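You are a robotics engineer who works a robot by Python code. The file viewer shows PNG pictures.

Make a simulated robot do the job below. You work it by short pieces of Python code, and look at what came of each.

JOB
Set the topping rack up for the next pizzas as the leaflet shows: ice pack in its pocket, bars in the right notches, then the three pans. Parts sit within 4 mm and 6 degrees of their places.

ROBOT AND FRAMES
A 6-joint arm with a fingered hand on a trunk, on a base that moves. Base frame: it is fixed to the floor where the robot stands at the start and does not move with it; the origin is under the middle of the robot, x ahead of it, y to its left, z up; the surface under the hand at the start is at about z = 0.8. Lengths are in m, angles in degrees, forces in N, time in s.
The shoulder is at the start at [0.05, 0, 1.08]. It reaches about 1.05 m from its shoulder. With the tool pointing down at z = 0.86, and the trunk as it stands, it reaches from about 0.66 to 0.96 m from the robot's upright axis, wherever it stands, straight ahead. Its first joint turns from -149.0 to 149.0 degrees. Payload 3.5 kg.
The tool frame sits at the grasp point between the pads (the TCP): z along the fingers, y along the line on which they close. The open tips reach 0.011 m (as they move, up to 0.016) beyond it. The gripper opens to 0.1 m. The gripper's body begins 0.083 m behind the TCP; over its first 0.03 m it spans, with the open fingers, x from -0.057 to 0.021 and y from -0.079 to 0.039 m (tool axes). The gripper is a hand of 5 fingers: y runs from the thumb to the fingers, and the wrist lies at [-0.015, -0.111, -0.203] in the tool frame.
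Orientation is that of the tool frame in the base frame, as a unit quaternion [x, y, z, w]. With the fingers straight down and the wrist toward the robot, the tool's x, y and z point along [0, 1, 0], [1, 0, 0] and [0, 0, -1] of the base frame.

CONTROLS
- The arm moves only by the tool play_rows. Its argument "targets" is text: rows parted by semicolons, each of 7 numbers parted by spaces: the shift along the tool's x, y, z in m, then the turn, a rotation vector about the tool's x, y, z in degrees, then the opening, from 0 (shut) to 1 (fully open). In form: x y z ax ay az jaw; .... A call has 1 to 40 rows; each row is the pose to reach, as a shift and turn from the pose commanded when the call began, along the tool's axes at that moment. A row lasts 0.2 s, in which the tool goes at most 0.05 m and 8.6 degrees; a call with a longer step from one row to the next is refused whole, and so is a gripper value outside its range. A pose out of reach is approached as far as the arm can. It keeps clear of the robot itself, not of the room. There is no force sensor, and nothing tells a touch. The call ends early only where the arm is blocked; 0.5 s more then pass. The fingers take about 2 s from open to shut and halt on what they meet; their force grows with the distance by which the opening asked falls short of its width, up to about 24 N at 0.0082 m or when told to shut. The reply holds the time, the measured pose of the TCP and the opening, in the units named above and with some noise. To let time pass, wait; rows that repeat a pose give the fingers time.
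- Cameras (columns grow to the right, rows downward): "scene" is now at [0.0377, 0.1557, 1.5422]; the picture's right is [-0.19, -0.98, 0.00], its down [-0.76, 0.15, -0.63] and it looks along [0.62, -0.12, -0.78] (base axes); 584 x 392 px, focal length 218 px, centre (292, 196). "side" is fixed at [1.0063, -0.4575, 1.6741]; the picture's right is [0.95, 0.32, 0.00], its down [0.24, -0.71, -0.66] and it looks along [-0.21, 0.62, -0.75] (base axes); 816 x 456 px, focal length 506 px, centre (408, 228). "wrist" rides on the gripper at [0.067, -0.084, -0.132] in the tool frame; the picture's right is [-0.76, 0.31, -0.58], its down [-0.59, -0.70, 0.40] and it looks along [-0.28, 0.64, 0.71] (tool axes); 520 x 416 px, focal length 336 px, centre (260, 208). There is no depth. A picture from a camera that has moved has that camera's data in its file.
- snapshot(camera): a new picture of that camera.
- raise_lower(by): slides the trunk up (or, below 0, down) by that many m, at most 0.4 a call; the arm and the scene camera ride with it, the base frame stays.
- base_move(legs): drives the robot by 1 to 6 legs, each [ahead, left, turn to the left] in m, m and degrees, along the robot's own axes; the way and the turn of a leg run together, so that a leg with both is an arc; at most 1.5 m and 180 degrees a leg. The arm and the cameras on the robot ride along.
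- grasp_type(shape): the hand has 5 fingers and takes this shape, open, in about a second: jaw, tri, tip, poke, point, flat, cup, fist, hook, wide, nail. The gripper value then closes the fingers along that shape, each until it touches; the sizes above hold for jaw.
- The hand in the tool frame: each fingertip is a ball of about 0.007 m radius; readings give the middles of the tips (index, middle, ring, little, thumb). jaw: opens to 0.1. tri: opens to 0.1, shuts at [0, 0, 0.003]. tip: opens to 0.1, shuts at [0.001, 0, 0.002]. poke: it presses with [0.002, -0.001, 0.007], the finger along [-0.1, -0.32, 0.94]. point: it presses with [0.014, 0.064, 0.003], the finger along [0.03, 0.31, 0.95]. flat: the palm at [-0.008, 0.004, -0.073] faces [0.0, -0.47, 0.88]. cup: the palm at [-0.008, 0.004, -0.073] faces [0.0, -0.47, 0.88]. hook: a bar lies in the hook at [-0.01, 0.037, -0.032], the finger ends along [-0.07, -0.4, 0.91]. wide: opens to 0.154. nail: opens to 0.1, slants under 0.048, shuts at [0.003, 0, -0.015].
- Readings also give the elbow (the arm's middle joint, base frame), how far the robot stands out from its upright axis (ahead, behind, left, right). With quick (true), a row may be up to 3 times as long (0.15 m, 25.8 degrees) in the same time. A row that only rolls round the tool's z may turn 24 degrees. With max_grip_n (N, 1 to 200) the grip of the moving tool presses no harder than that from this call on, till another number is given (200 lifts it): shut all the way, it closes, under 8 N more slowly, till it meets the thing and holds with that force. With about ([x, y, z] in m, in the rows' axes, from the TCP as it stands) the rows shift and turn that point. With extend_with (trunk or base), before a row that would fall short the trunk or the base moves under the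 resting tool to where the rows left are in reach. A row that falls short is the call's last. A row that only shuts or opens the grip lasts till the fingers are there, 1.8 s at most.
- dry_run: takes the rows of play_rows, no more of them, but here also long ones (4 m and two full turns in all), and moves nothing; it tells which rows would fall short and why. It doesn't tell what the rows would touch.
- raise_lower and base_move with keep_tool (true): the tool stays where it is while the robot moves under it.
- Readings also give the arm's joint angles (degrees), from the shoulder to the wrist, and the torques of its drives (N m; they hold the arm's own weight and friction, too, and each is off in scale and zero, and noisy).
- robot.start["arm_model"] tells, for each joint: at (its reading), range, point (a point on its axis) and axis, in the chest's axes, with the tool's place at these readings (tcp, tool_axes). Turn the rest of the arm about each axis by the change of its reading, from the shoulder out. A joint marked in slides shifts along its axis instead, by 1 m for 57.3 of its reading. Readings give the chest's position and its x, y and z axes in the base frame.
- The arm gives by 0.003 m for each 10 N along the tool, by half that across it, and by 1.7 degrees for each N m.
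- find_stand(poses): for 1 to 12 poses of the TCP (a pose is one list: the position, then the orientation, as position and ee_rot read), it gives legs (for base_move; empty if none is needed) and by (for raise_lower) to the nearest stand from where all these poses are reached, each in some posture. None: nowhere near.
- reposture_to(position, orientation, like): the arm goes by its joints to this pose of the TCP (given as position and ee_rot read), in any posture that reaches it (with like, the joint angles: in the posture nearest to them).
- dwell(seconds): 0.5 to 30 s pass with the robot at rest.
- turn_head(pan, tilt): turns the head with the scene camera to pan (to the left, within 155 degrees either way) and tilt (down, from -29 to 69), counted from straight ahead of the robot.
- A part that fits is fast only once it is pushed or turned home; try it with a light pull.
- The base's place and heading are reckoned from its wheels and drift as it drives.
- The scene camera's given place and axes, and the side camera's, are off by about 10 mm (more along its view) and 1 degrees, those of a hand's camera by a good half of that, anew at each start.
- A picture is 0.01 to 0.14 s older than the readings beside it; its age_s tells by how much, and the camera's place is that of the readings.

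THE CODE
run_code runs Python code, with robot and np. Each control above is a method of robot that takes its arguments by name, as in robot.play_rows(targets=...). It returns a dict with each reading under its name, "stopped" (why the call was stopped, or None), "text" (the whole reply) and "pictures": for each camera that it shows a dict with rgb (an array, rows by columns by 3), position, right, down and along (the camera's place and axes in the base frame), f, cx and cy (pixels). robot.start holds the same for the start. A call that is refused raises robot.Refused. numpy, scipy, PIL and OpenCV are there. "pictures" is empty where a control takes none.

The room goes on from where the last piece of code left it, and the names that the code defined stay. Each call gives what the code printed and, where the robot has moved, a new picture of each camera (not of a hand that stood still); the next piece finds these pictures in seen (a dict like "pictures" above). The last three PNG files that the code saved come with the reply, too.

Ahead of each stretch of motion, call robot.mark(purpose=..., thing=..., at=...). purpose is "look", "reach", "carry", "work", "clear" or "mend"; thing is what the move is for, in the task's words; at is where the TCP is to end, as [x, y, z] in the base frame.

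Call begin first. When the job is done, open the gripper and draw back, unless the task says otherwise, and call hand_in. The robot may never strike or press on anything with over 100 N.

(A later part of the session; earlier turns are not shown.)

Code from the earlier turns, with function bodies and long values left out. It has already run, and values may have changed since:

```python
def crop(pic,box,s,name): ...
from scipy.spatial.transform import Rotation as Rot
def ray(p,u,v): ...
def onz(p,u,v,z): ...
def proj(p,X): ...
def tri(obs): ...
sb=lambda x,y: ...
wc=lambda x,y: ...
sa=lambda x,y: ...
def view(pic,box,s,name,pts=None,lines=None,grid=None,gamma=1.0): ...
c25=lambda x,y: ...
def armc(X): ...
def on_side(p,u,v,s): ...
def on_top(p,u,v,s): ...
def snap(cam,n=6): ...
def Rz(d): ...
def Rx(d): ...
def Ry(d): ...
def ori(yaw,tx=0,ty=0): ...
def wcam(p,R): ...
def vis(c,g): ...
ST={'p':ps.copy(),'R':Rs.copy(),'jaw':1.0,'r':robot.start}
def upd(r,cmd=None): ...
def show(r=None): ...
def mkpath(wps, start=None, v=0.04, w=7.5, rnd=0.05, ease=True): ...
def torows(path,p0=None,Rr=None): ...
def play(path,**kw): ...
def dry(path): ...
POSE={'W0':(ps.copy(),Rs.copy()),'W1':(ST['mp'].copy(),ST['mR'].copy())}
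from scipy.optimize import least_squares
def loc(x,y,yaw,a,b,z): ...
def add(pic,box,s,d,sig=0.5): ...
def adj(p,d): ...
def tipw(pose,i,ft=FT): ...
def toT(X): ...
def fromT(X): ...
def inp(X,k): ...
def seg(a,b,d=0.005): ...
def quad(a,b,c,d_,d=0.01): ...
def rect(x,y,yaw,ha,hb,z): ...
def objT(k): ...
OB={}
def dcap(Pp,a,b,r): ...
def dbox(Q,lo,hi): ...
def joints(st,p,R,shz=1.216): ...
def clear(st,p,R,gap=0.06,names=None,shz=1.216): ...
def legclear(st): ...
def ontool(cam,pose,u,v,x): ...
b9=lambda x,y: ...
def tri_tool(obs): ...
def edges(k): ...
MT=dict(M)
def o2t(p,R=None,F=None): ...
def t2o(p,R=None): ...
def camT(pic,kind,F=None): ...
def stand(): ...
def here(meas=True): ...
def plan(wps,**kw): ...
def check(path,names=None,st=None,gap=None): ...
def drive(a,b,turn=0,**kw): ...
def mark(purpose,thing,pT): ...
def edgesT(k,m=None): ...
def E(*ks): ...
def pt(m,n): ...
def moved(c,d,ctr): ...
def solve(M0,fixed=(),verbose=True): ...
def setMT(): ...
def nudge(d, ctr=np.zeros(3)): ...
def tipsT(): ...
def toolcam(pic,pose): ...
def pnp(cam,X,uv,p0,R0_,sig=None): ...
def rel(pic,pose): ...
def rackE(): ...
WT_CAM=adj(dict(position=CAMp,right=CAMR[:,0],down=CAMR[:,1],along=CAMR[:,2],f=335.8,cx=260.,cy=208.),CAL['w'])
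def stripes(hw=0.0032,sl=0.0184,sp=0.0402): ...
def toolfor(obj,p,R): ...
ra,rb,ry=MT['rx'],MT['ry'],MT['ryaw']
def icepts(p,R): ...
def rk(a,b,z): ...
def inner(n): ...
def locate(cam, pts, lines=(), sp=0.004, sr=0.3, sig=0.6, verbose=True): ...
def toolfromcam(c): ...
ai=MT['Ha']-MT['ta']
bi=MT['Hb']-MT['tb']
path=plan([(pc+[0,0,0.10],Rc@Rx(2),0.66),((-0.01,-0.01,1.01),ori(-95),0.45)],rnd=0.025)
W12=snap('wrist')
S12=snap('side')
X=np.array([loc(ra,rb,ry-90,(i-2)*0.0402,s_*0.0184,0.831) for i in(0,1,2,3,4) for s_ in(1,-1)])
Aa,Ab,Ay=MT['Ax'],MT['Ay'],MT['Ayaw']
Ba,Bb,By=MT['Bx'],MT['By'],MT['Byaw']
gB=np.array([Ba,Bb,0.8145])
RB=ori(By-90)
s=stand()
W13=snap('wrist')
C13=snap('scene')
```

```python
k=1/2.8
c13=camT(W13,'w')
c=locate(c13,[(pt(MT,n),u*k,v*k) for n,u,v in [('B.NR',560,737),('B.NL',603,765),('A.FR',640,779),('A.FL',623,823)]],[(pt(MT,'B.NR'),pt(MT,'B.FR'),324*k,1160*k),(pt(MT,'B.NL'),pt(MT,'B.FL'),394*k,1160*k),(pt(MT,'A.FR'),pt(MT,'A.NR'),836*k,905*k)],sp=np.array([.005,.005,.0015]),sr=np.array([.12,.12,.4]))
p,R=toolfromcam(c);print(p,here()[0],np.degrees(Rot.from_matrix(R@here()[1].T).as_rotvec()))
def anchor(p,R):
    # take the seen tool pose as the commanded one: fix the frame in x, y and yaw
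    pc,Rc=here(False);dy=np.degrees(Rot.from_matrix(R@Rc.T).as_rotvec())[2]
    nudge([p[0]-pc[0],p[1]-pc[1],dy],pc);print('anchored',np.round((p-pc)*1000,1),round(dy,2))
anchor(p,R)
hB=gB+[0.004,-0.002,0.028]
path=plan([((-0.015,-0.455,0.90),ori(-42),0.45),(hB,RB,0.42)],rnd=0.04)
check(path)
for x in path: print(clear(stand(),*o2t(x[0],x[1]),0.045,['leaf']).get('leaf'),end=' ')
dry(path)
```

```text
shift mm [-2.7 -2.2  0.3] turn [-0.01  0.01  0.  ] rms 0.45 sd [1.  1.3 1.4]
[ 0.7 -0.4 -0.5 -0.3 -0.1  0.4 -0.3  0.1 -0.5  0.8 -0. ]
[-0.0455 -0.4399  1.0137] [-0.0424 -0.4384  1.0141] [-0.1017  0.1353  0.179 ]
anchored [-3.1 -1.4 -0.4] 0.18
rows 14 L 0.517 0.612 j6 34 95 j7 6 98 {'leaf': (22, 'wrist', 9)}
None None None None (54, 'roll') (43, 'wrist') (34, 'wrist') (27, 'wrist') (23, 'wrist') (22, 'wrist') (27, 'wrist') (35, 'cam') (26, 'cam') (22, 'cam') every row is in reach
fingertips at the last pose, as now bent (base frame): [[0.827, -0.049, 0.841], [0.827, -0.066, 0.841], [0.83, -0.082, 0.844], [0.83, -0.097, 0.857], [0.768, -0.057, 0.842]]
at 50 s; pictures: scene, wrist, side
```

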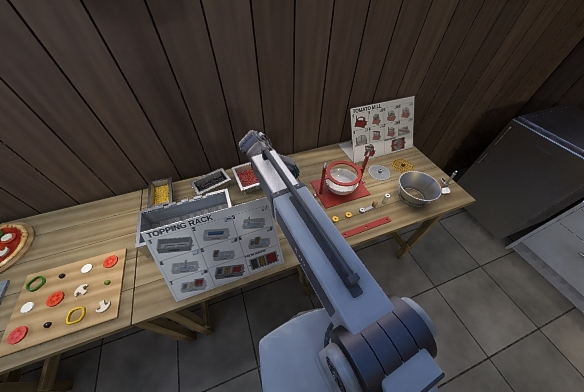

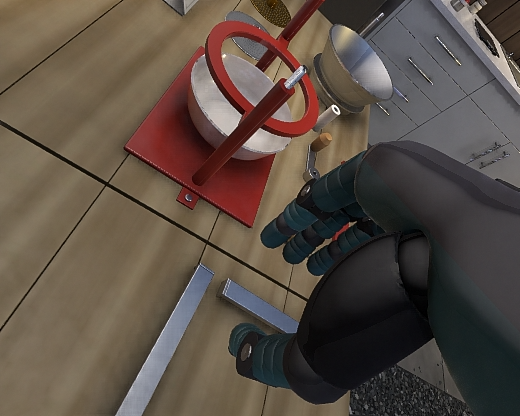

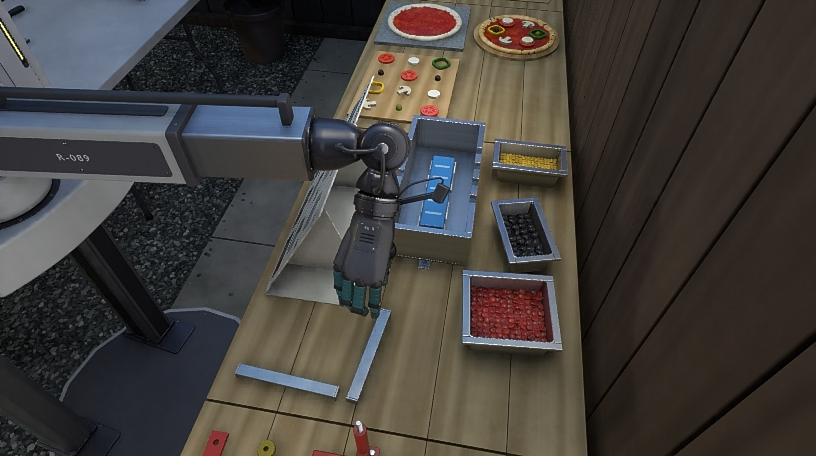

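```python
gB=loc(Ba,Bb,By,-0.008,0,0.8145);hB=gB+[0.002,0,0.025]
mark('reach','first bar',gB)
path=plan([((-0.018,-0.47,0.90),ori(-42),0.45),(hB,RB,0.42)],rnd=0.04)
check(path);play(path);show()
W14=snap('wrist');POSE['W14']=(ST['mp'].copy(),ST['mR'].copy());S14=snap('side',3)
def wcmd():  # wrist camera in T from the commanded pose
    p,R=here(False);q=dict(WT_CAM);q['position']=p+R@WT_CAM['position']
    for k in('right','down','along'): q[k]=R@WT_CAM[k]
    return q
c=wcmd();c['rgb']=W14['rgb'];print((c['position']-camT(W14,'w')['position'])*1000)
view(c,(0,0,520,416),2.8,'a.png',lines=E('red','B','rack')+[[pt(MT,'rackb.NR'),pt(MT,'rackb.FR')]],pts=tipsT(),gamma=0.7)
```

```text
rows 14 L 0.516 0.612 j6 33 95 j7 5 98 {'leaf': (23, 'cam', 13)}
err mm [ 0.  -0.7  3.6] deg [ 0.09 -0.4  -0.05]
  stopped None
  time 52.9
  position [0.7961, -0.0618, 0.8431]
  ee_rot [0.696, 0.718, 0.003, 0.002]
  finger_gap 0.043
  fingertips [[0.0054, 0.0277, 0.0038], [-0.0108, 0.0279, 0.0041], [-0.0265, 0.0291, 0.001], [-0.0419, 0.0278, -0.0124], [-0.0003, -0.0283, 0.0037]]
  joint angles [-3.8, 70.5, 0.0, 2.2, -2.5, -33.3, 4.2]
  joint torques [0.6, 13.92, 0.11, -8.2, 0.12, 0.86, 0.04]
  trunk travel left (down, up) [-0.712, -0.002]
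  robot x, y, heading [0.151, -0.1175, 0.1]
  chest position [0.1467, -0.117, 1.2177]
[ 2.4262  1.8941 -2.8085]
at 53 s; pictures: scene, wrist, side, a.png
```

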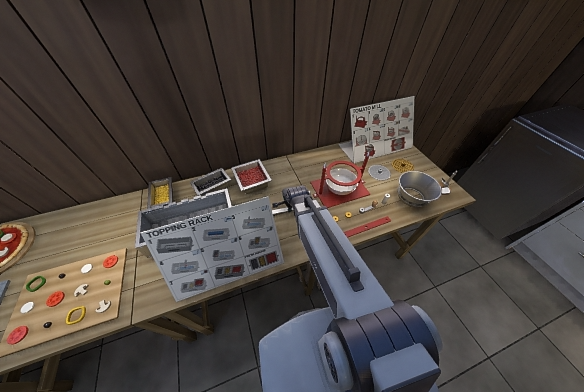

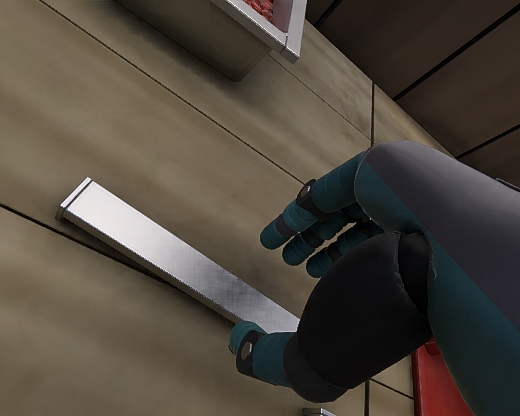

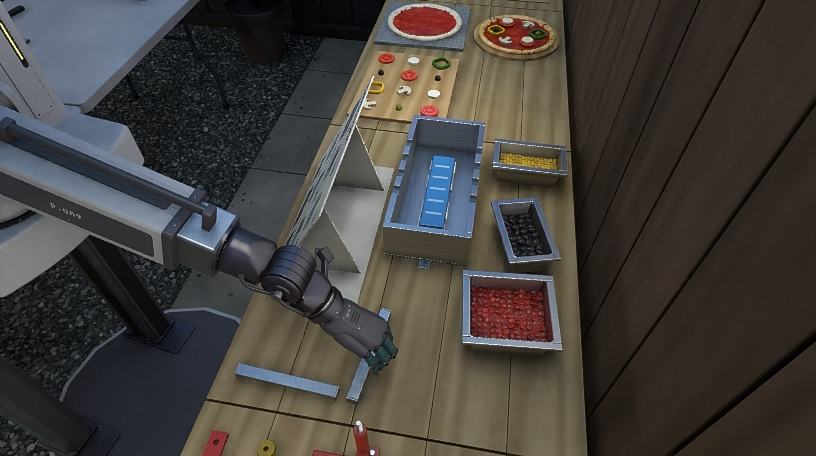

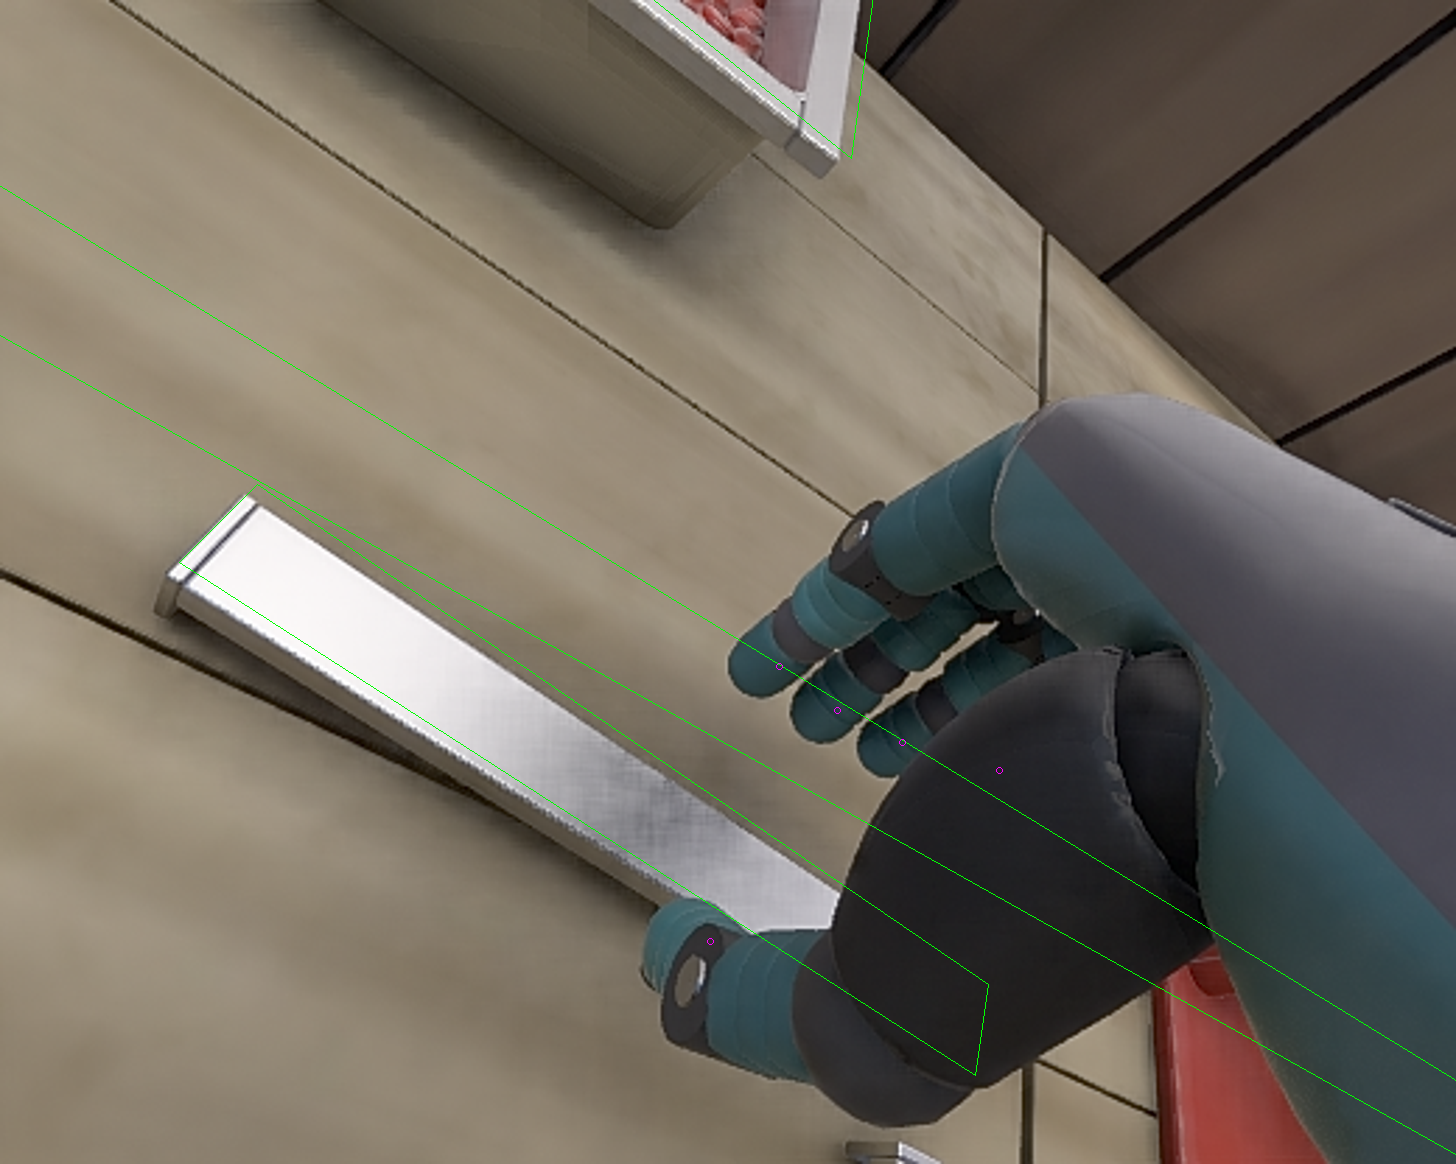

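```python
k=1/2.8
c14=locate(camT(W14,'w'),[(pt(MT,n),u*k,v*k) for n,u,v in [('B.FL',167,576),('B.FR',245,493),('red.NR',838,160)]],[(pt(MT,'B.NR'),pt(MT,'B.FR'),838*k,893*k),(pt(MT,'B.NL'),pt(MT,'B.FL'),678*k,897*k),(pt(MT,'red.NR'),pt(MT,'red.FR'),858*k,3*k)],sp=np.array([.003,.003,.0015]),sr=np.array([.2,.2,.3]))
p14,R14=toolfromcam(c14);print(p14,here()[0],here(False)[0],np.degrees(Rot.from_matrix(R14@RB.T).as_rotvec()))
def onplane(c,u,v,X,n):
    o,d=ray(c,u,v);return o+d*((X-o)@n)/(d@n)
nB=Rz(By)@[0,1,0]
print('bar underside',onplane(c14,400*k,747*k,pt(MT,'B.FL'),nB),onplane(c14,655*k,906*k,pt(MT,'B.FL'),nB),'tab foot',onplane(c14,154*k,609*k,pt(MT,'B.FL'),nB),onplane(c14,167*k,617*k,pt(MT,'B.FL'),nB),pt(MT,'B.FL'))
nR=Rz(MT['tyaw'])@[1,0,0]
print('rim',onplane(c14,826*k,179*k,pt(MT,'red.NR'),nR),pt(MT,'red.NR'))
for u,v in[(322,2),(640,220),(668,229)]: print('pan foot',(onz(c14,u*k,v*k,MT['zt']+0.001)-[MT['tx'],MT['ty'],0])@Rz(MT['tyaw']))
view(c14,(200,0,330,100),10,'a.png',gamma=0.6)
view(c14,(40,160,160,260),10,'b.png',gamma=0.6)
```

```text
shift mm [ 3.5  1.3 -1.4] turn [ 0.04  0.13 -0.46] rms 0.52 sd [0.5 0.7 0.9]
[-0.4 -0.5 -0.3  0.6  0.   1.1 -0.4 -0.4 -0.4]
[-0.0655 -0.4435  0.8412] [-0.0668 -0.4433  0.8431] [-0.0667 -0.4426  0.8395] [ 0.1095 -0.316  -0.4264]
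bar underside [-0.0726 -0.3865  0.8057] [-0.0795 -0.4473  0.8051] tab foot [-0.0671 -0.3382  0.8005] [-0.0673 -0.3406  0.8005] [-0.0671 -0.3382  0.8155]
rim [ 0.099  -0.4136  0.857 ] [ 0.099  -0.4131  0.8625]
pan foot [-0.0696  0.0483  0.8004]
pan foot [-0.0704 -0.0517  0.8004]
pan foot [-0.066  -0.0612  0.8004]
at 53 s; pictures: a.png, b.png
```

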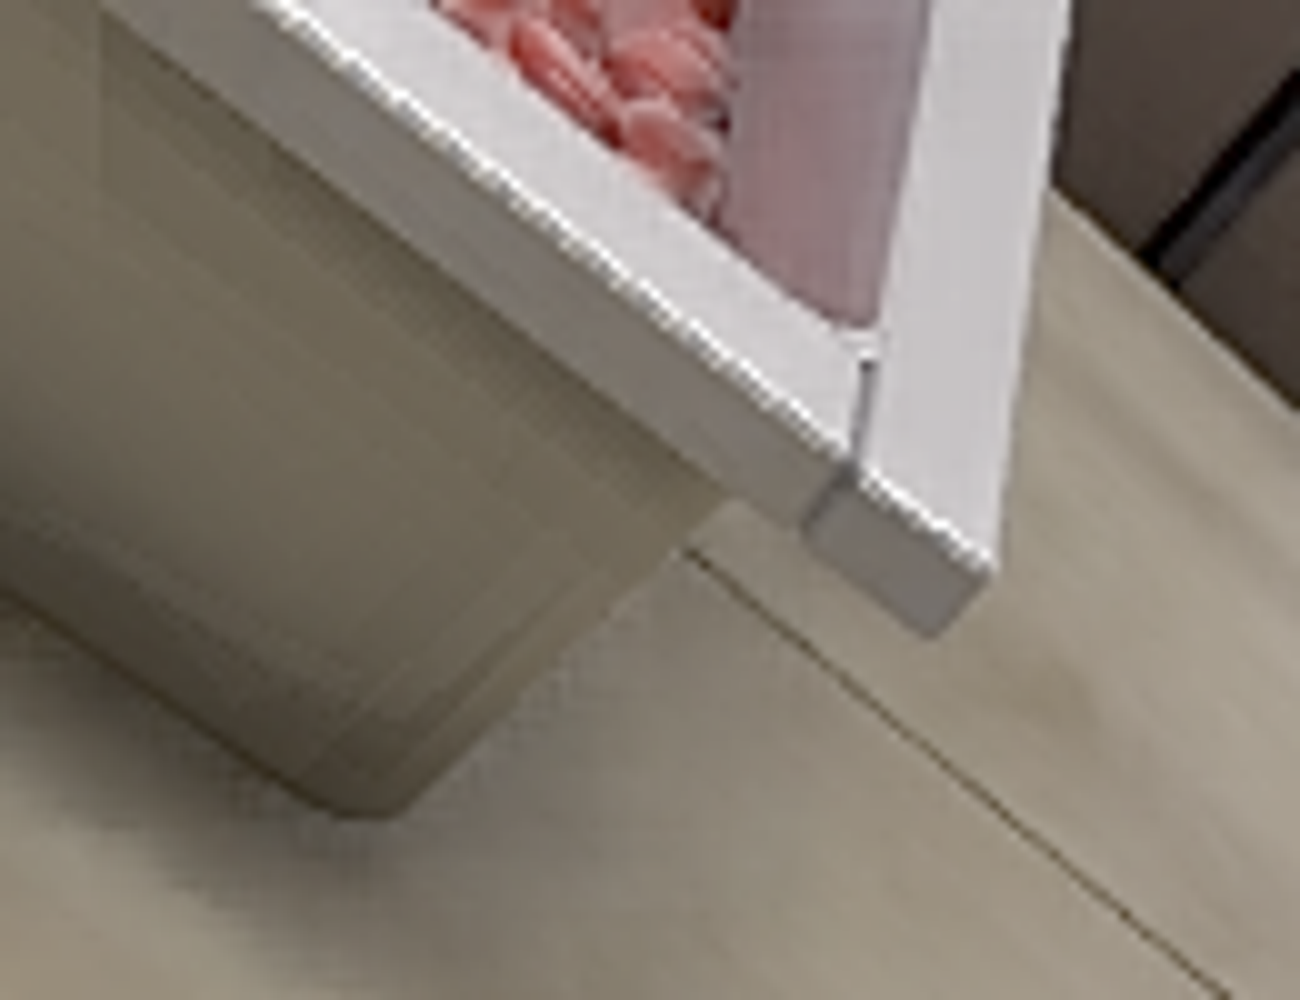

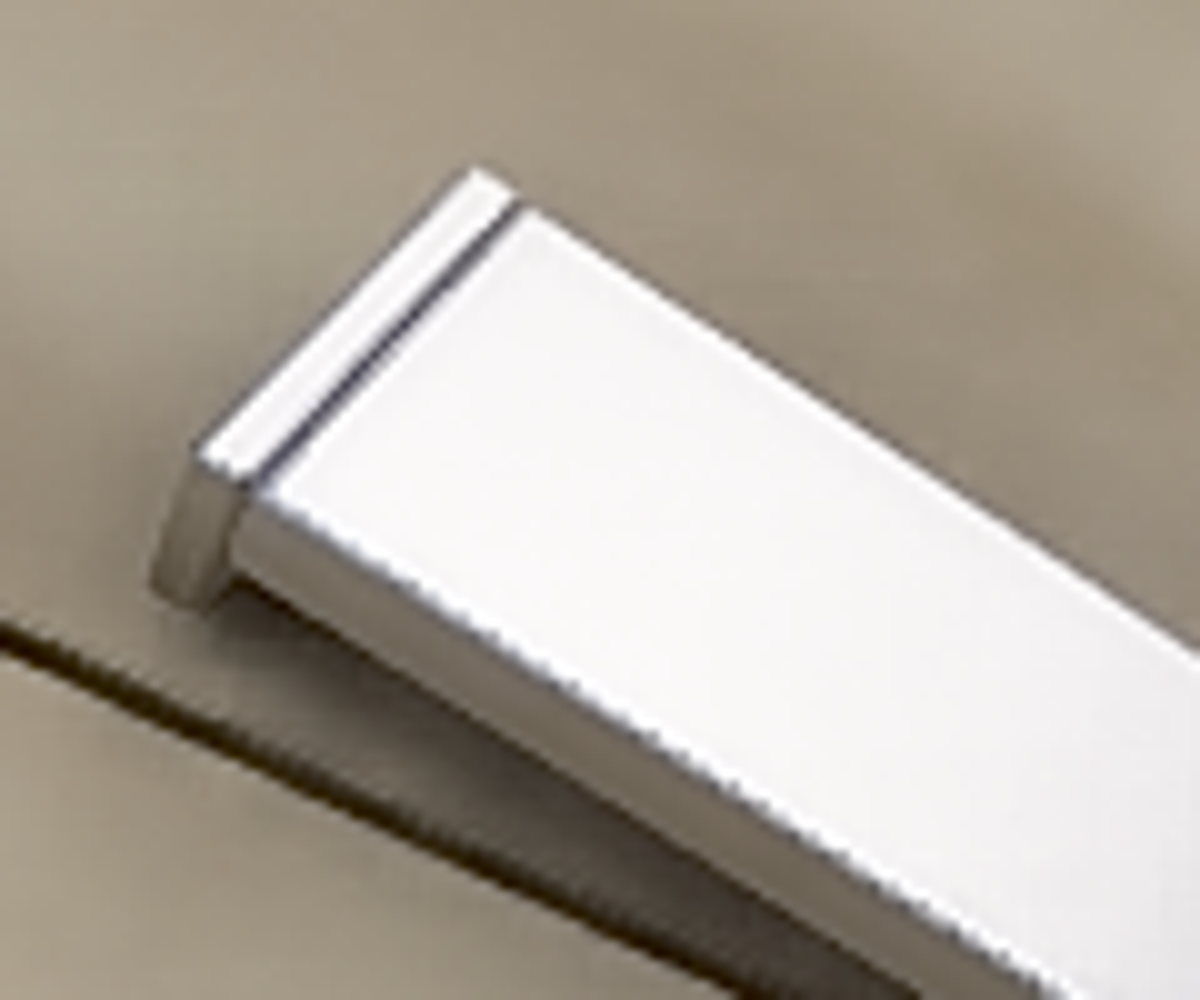

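```python
def rel_to(p_true,R_true,p_want,R_want):
    pc,Rc=here(False);return pc+(p_want-p_true),R_want@R_true.T@Rc
g,Rg=rel_to(p14,R14,gB,RB)
play(plan([(g,Rg,0.36)],v=0.015));print(here()[0])
play(plan([(g,Rg,0.0)]),max_grip_n=12);show();print(np.array(tipsT()))
W15=snap('wrist');POSE['W15']=(ST['mp'].copy(),ST['mR'].copy())
view(camT(W15,'w'),(0,0,520,416),2.8,'a.png',lines=E('red','B'),pts=tipsT(),gamma=0.7)
```

```text
err mm [-0.2 -0.6  1.5] deg [ 0.15  0.03 -0.15]
[-0.0701 -0.4423  0.8143]
err mm [-0.1 -0.6  1.6] deg [0.15 0.03 0.01]
  stopped None
  time 55.5
  position [0.7927, -0.0613, 0.8144]
  ee_rot [0.693, 0.721, -0.002, -0.002]
  finger_gap 0.0173
  fingertips [[0.0061, 0.015, 0.0035], [-0.0115, 0.015, 0.0034], [-0.0284, 0.013, 0.0009], [-0.0419, 0.0117, -0.0122], [0.0004, -0.0161, 0.003]]
  joint angles [-3.8, 67.8, 0.0, 2.7, -2.3, -31.2, 3.6]
  joint torques [0.37, 13.93, 0.34, -9.77, 0.08, 0.9, 0.03]
  trunk travel left (down, up) [-0.712, -0.002]
  robot x, y, heading [0.151, -0.1175, 0.1]
  chest position [0.1467, -0.117, 1.2177]
[[-0.0545 -0.4379  0.8108]
 [-0.0564 -0.4554  0.8109]
 [-0.0601 -0.472   0.8134]
 [-0.0628 -0.4852  0.8265]
 [-0.086  -0.4402  0.8115]]
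at 55 s; pictures: scene, wrist, side, a.png
```

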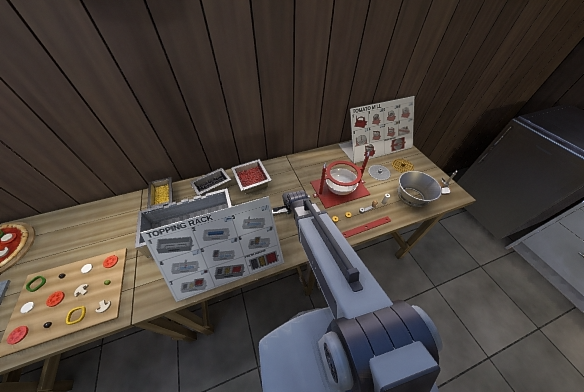

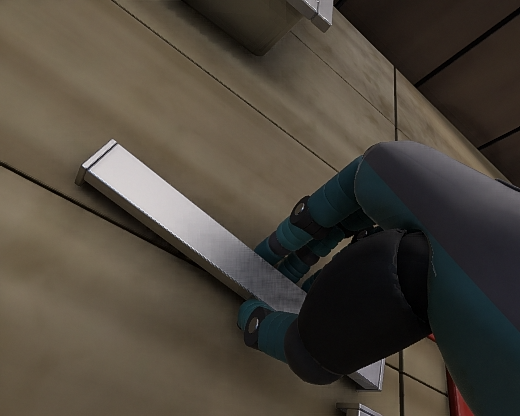

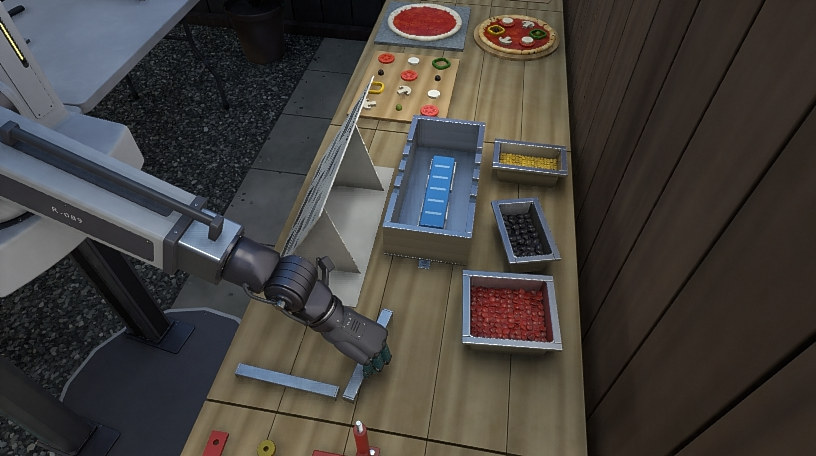

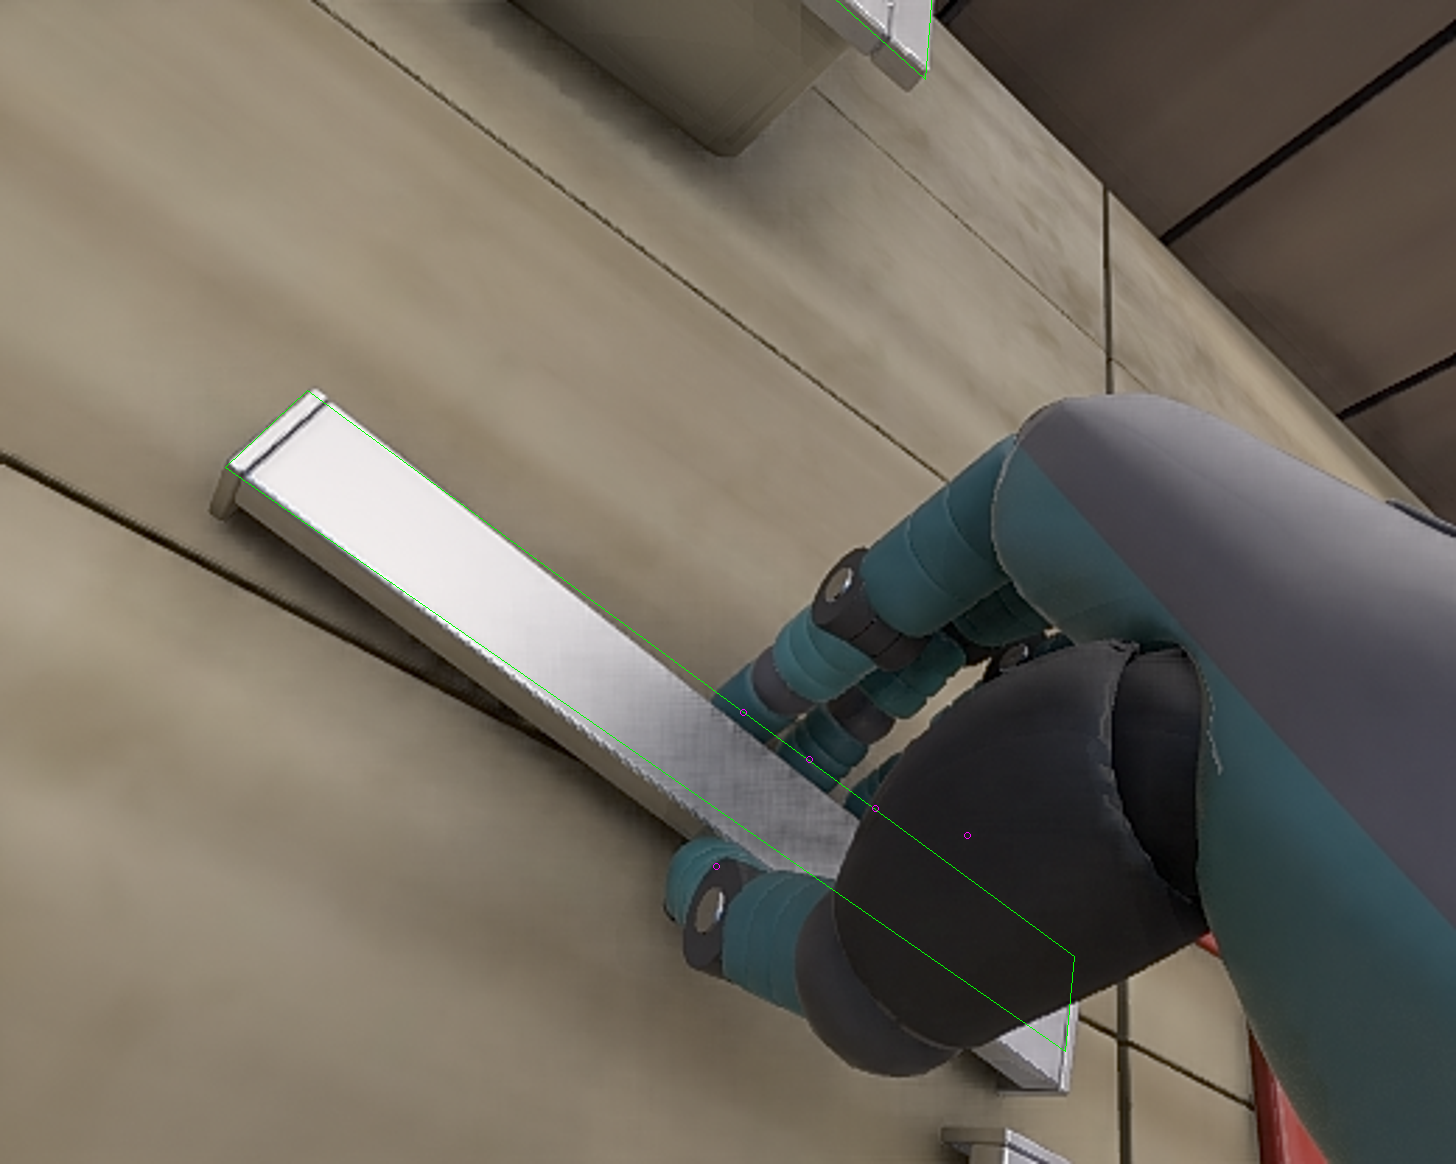

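```python
def barpts(): 
    return np.array([[sa*MT['bl'],sb_*MT['bw'],0] for sa,sb_ in((1,1),(1,-1),(-1,1))])
k=1/2.8
q0=np.array([0.008,0,-0.001]);Qb0=RB.T@Rz(By)
q,Q,e=pnp(WT_CAM,barpts(),np.array([(226,463),(315,388),(1066,1090)])*k,q0,Qb0,sig=np.r_[[.004]*3,[.05]*3]);print(q,np.degrees(Rot.from_matrix(Qb0.T@Q).as_rotvec()),e);BAR=(q,Q)
zb=MT['zt']+MT['rh']
def barplace(b,dz): return toolfor(BAR,rk(0,b,MT['rh']+dz),Rz(MT['ryaw']+180))
pH,RH=barplace(MT['n1'],0.035);print(pH,np.degrees(Rot.from_matrix(ori(90).T@RH).as_rotvec()))
pc,Rc=here(False)
mark('carry','first bar',barplace(MT['n1'],0)[0])
path=plan([(pc+[0.004,-0.003,0.025],Rc,0),((-0.005,-0.455,0.90),ori(12),0),((0.01,-0.37,0.985),ori(35),0),((0.01,-0.05,0.965),ori(88),0),(pH+[0,0,0.012],RH,0),(pH,RH,0)],rnd=0.035)
check(path,gap=0.02)
for x in path: print(clear(stand(),*o2t(x[0],x[1]),0.02,['leaf']).get('leaf'),end=' ')
dry(path)
```

```text
[ 0.008  -0.0012 -0.0019] [-0.7846 -0.263  -2.7065] 0.3778994832666186
[0.0077 0.0834 0.9264] [ 0.7848 -0.2625 -2.623 ]
rows 20 L 0.522 0.796 j6 33 73 j7 -73 2 {'leaf': (29, 'cam', 0), 'rack': (46, 'fing', 19)}
(29, 'cam') (33, 'cam') (46, 'cam') (48, 'cam') (46, 'cam') (52, 'cam') (58, 'cam') (59, 'cam') (58, 'cam') (59, 'cam') None None None None None None None (59, 'slide') (54, 'slide') (46, 'slide') every row is in reach
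fingertips at the last pose, as now bent (base frame): [[0.784, 0.483, 0.925], [0.801, 0.486, 0.925], [0.818, 0.487, 0.928], [0.832, 0.489, 0.942], [0.795, 0.452, 0.927]]
at 55 s; pictures: scene, wrist, side
```

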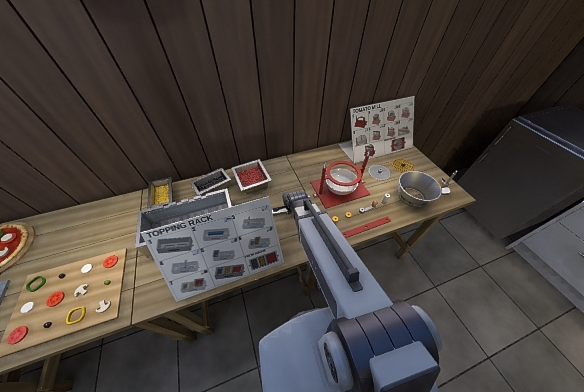

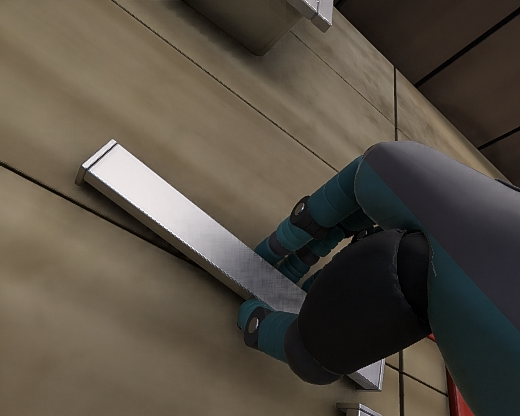

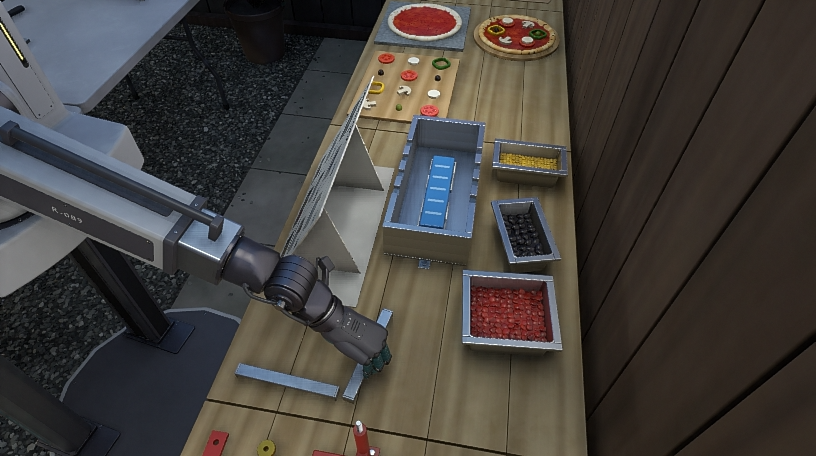

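```python
play(path);show()
W16=snap('wrist');POSE['W16']=(ST['mp'].copy(),ST['mR'].copy());S16=snap('side')
view(W16,(0,0,520,416),2.8,'a.png',gamma=0.7)
view(camT(W16,'w'),(0,0,520,416),2.8,'b.png',lines=rackE()[:-2]+E('corn'),gamma=0.7)
view(camT(S16,'s'),(370,80,510,220),8,'c.png',gamma=0.8)
```

```text
err mm [-1.1 -0.6  3.6] deg [ 0.05  0.32 -0.07]
  stopped None
  time 60.6
  position [0.7922, 0.4695, 0.93]
  ee_rot [-0.095, 0.995, -0.006, 0.0]
  finger_gap 0.014
  fingertips [[0.0057, 0.0134, 0.0044], [-0.0115, 0.0137, 0.0027], [-0.0274, 0.0128, -0.0001], [-0.0419, 0.0117, -0.0122], [0.0001, -0.0172, 0.003]]
  joint angles [-36.9, 84.1, 0.0, 18.1, 34.5, -69.7, -71.6]
  joint torques [0.84, 22.3, 0.39, -2.7, 0.89, 0.2, 0.11]
  trunk travel left (down, up) [-0.712, -0.002]
  robot x, y, heading [0.151, -0.1175, 0.1]
  chest position [0.1469, -0.1157, 1.2182]
at 61 s; pictures: scene, wrist, side, a.png, b.png, c.png
```

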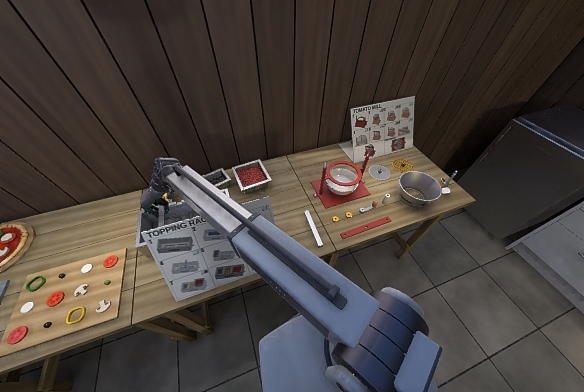

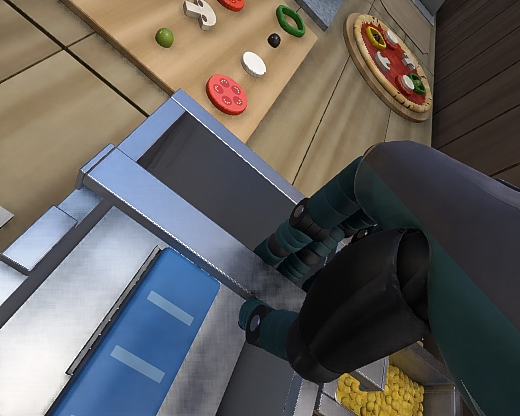

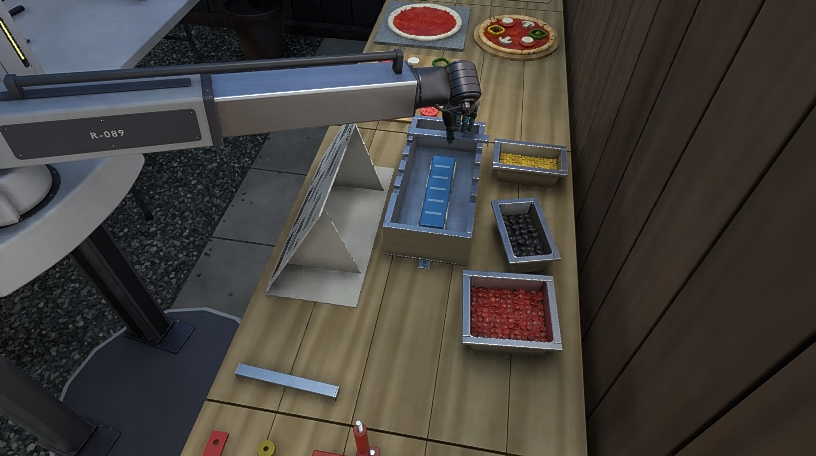

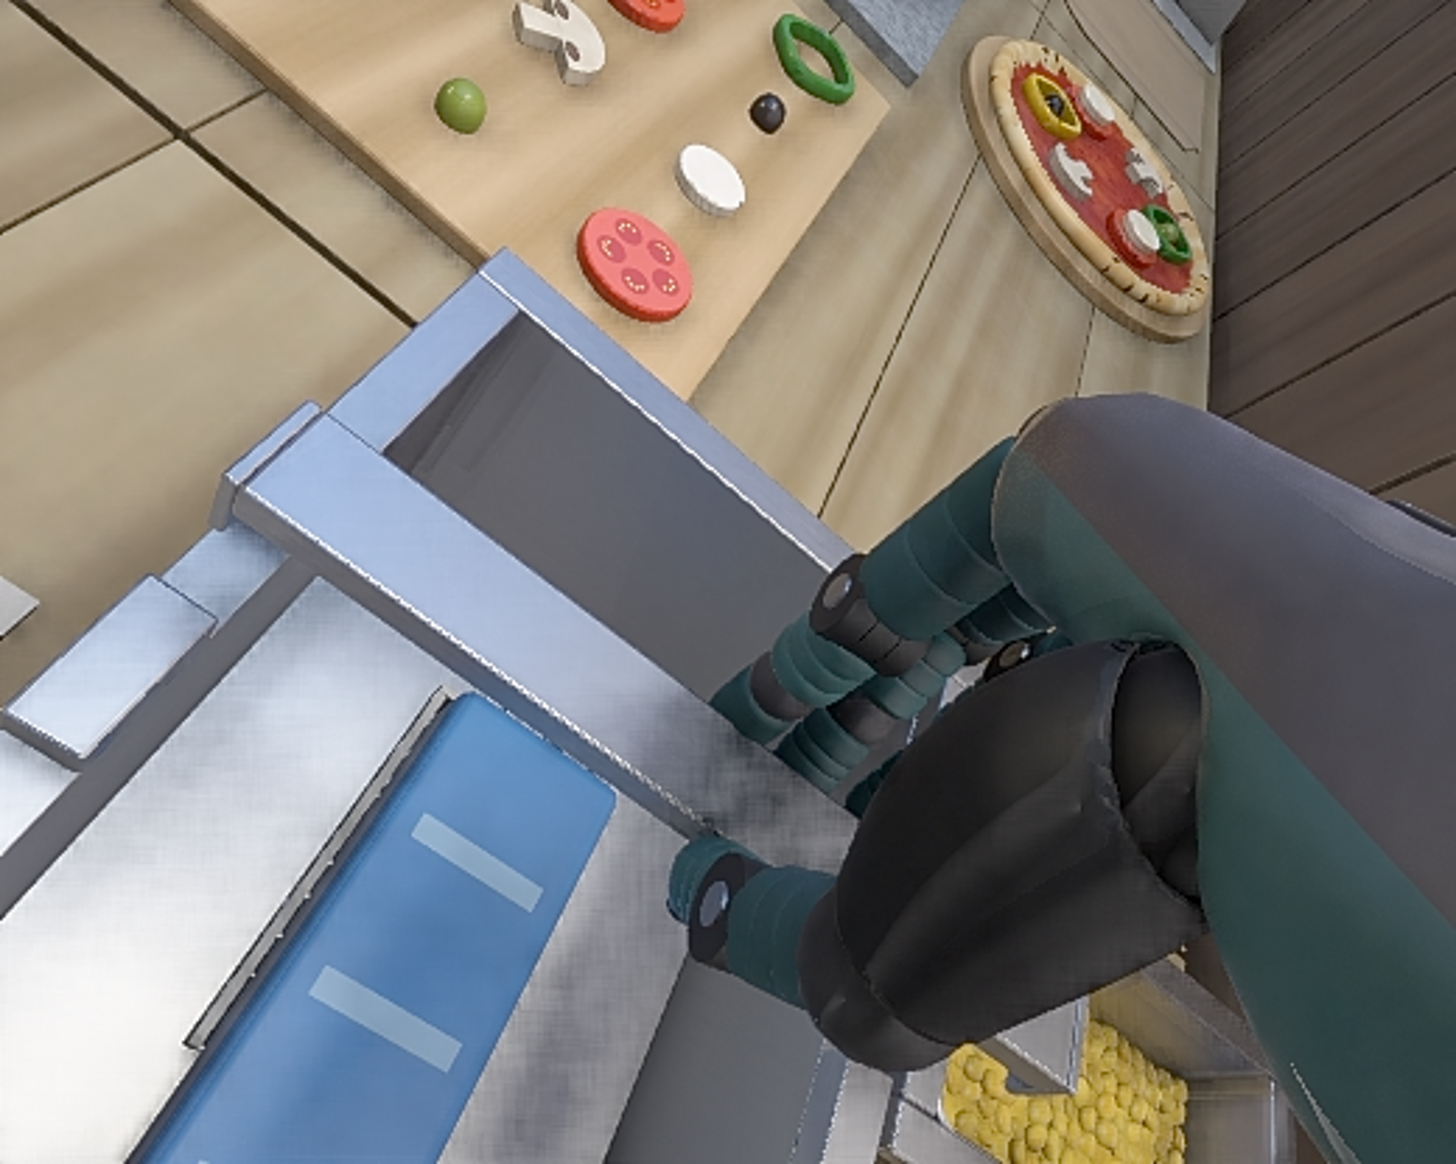

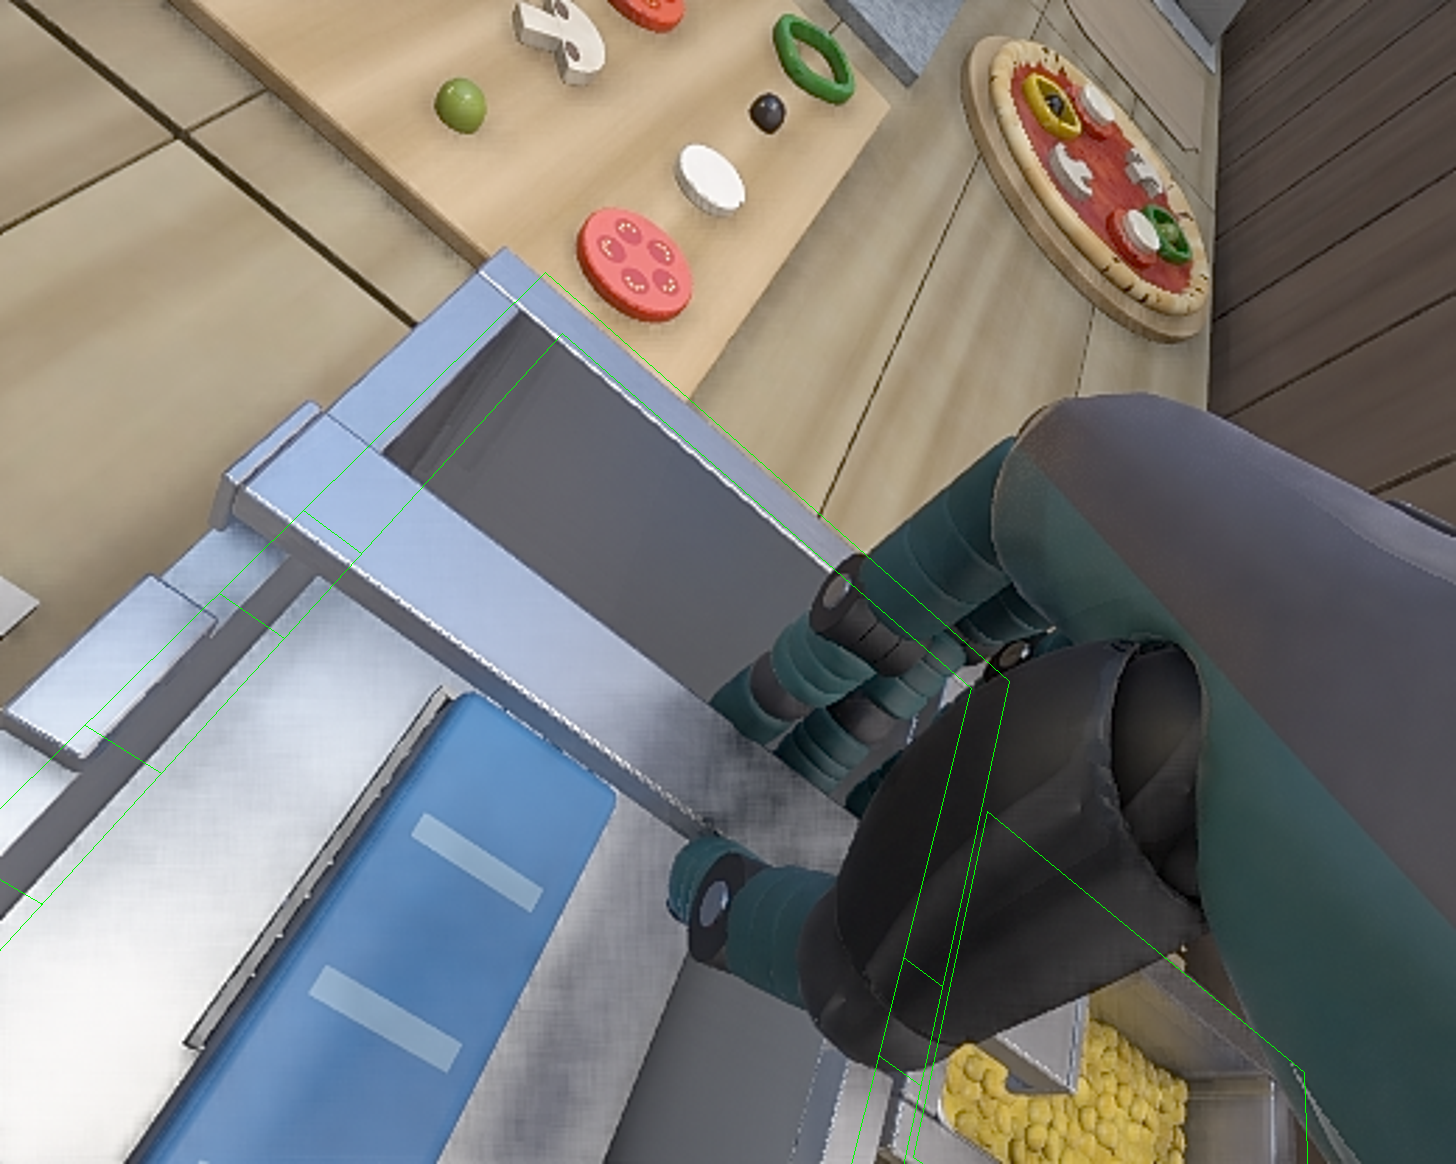

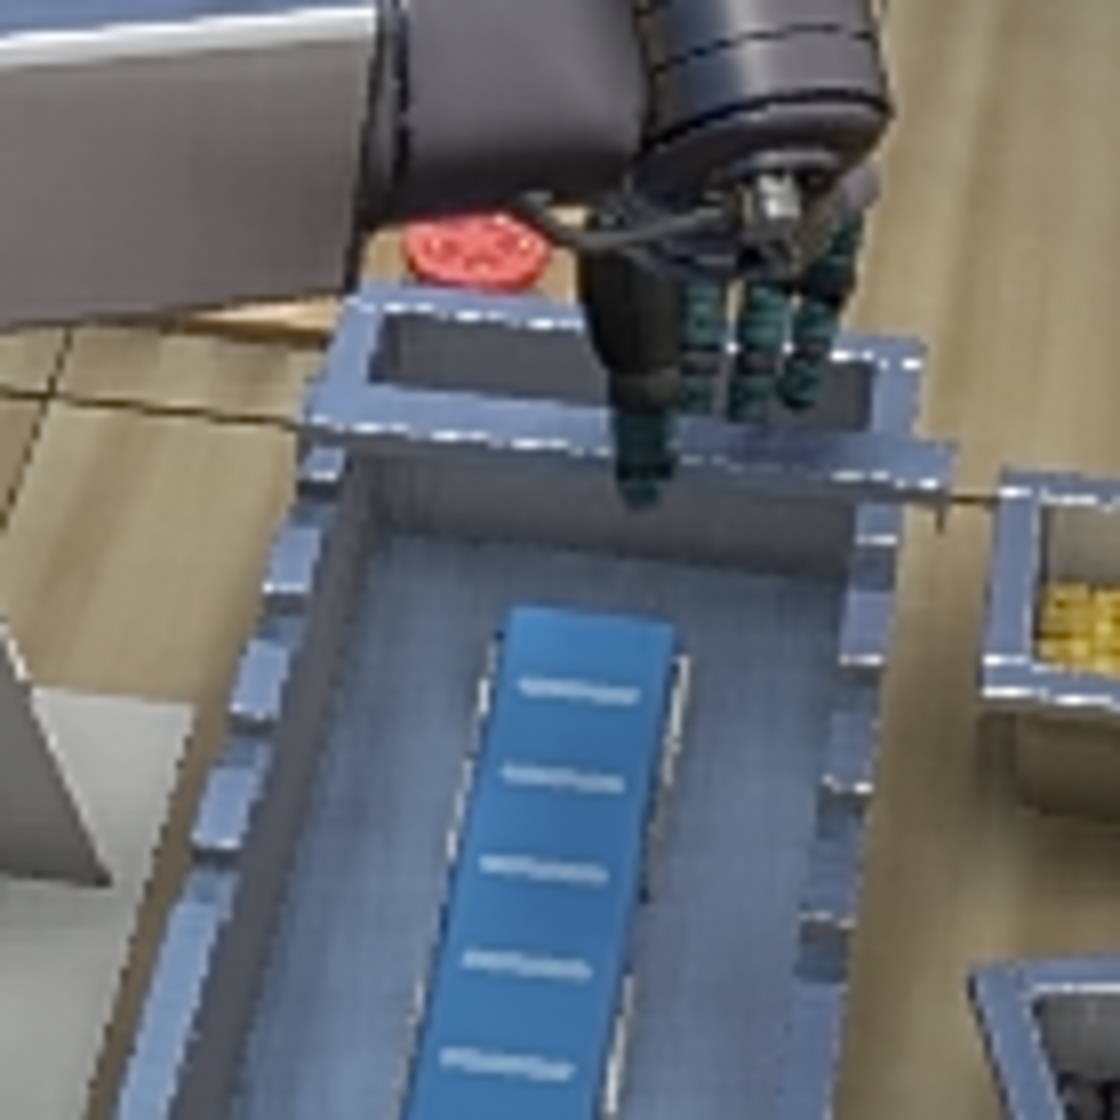

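```python
k=1/2.8
def P_(L): return [(X,u*k,v*k) for X,u,v in L]
def L_(L): return [(a,b,u*k,v*k) for a,b,u,v in L]
rh,zf,Ha,Hb=MT['rh'],MT['zf'],MT['Ha'],MT['Hb']
c16=locate(camT(W16,'w'),P_([(pt(MT,'rack.NL'),505,248),(pt(MT,'racki.NL'),521,311),(pt(MT,'tn.1'),152,574),(inner('tn.1'),218,622),(pt(MT,'tn.2'),2,712),(inner('tn.2'),83,760),(pt(MT,'floor.NL'),317,577),(pt(MT,'pe.NL'),193,1040),(pt(MT,'pk.NL'),444,690)]),
  L_([(rk(ai,0,zf),rk(ai,.1,zf),690,955),(rk(ai,0,zf),rk(ai,.1,zf),607,1160),(rk(ai,0,rh),rk(ai,.1,rh),822,1160),(rk(Ha,0,rh),rk(Ha,.1,rh),878,1160),(rk(0,Hb,rh),rk(.1,Hb,rh),850,546),(rk(0,bi,rh),rk(.1,bi,rh),830,572)]),sp=0.015,sr=np.array([.3,.3,1.5]))
p16,R16=toolfromcam(c16);print(p16,here()[0],here(False)[0],np.degrees(Rot.from_matrix(R16@here()[1].T).as_rotvec()))
def fitobj(cam,obj,pts,lines,sp=0.003,sr=3.):
    # move the camera in the object's frame, then invert
    q,Q=obj;c=dict(cam);c['position']=Q.T@(cam['position']-q)
    for k_ in('right','down','along'): c[k_]=Q.T@cam[k_]
    def mk(x):
        Q2=Rot.from_rotvec(x[3:]).as_matrix();return q+Q@x[:3],Q@Q2
    def res(x):
        a,A=mk(x);r=[proj(cam,a+A@np.array(X))-[u,v] for X,u,v in pts]
        for X1,X2,u,v in lines:
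            n=np.cross(a+A@np.array(X1)-cam['position'],a+A@np.array(X2)-cam['position']);l=np.array([n@cam['right'],n@cam['down'],n@cam['along']])
            r.append([(l[0]*(u-cam['cx'])+l[1]*(v-cam['cy'])+l[2]*cam['f'])/np.hypot(l[0],l[1])])
        return np.concatenate(r)
    s=least_squares(lambda x:np.r_[res(x)/0.5,x[:3]/sp,x[3:]/np.radians(sr)],np.zeros(6));sd=np.sqrt(np.diag(np.linalg.inv(s.jac.T@s.jac)))
    print('obj shift',np.round(s.x[:3]*1000,1),np.round(np.degrees(s.x[3:]),2),'sd',np.round(sd[:3]*1000,1),np.round(np.degrees(sd[3:]),2),np.round(res(s.x),1));return mk(s.x)
bl,bw=MT['bl'],0.0101
BAR=fitobj(WT_CAM,BAR,P_([((bl,bw,0),226,473),((bl,-bw,0),312,401),((-bl,bw,0),1075,1090),((bl,bw,-0.016),209,523)]),L_([((bl,-bw,0),(-bl,-bw,0),710,705),((bl,-bw,0),(-bl,-bw,0),855,818),((bl,bw,0),(-bl,bw,0),690,820),((-bl,bw,0),(-bl,-bw,0),1088,1000)]))
print(BAR[0])
cB,QB=p16+R16@BAR[0],R16@BAR[1];print('bar',cB,np.degrees(Rot.from_matrix(QB@Rz(180+ry).T).as_rotvec()))
def boxE(c,Q,ha,hb): return [[c+Q@[sa*ha,sb_*hb,0] for sa,sb_ in((1,1),(1,-1),(-1,-1),(-1,1),(1,1))]]
view(c16,(0,0,520,416),2.8,'a.png',lines=rackE()+E('corn')+boxE(cB,QB,bl,bw),gamma=0.7)
view(camT(S16,'s'),(395,110,505,165),13,'b.png',lines=boxE(cB,QB,bl,bw)+rackE()[:1],gamma=0.8)
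```

```text
shift mm [10.2  3.9 -2.4] turn [ 0.26  0.3  -0.57] rms 9.77 sd [0.7 0.5 0.5]
[ -0.5   0.1  -0.   -0.1  -0.7   0.    0.6  -0.3  -0.1  -0.5   0.4   0.4  32.8 -34.7   0.2   2.8   0.4   0.7   0.8   0.2   0.1   0.4  -0.1   0. ]
[0.0159 0.0859 0.9279] [0.0066 0.0829 0.93  ] [0.0077 0.0834 0.9264] [ 0.2788  0.2289 -0.6127]
obj shift [-0.7  0.6 -0.2] [-0.53  1.13  0.15] sd [0.4 0.3 0.6] [0.74 0.53 0.3 ] [-0.4  1.  -0.4 -0.3 -0.1  1.   0.4 -0.2 -0.3  0.3  1.9  0.6]
[ 0.0073 -0.0018 -0.0017]
bar [0.0086 0.0839 0.9297] [ 0.8953 -0.588  -0.5361]
at 61 s; pictures: a.png, b.png
```

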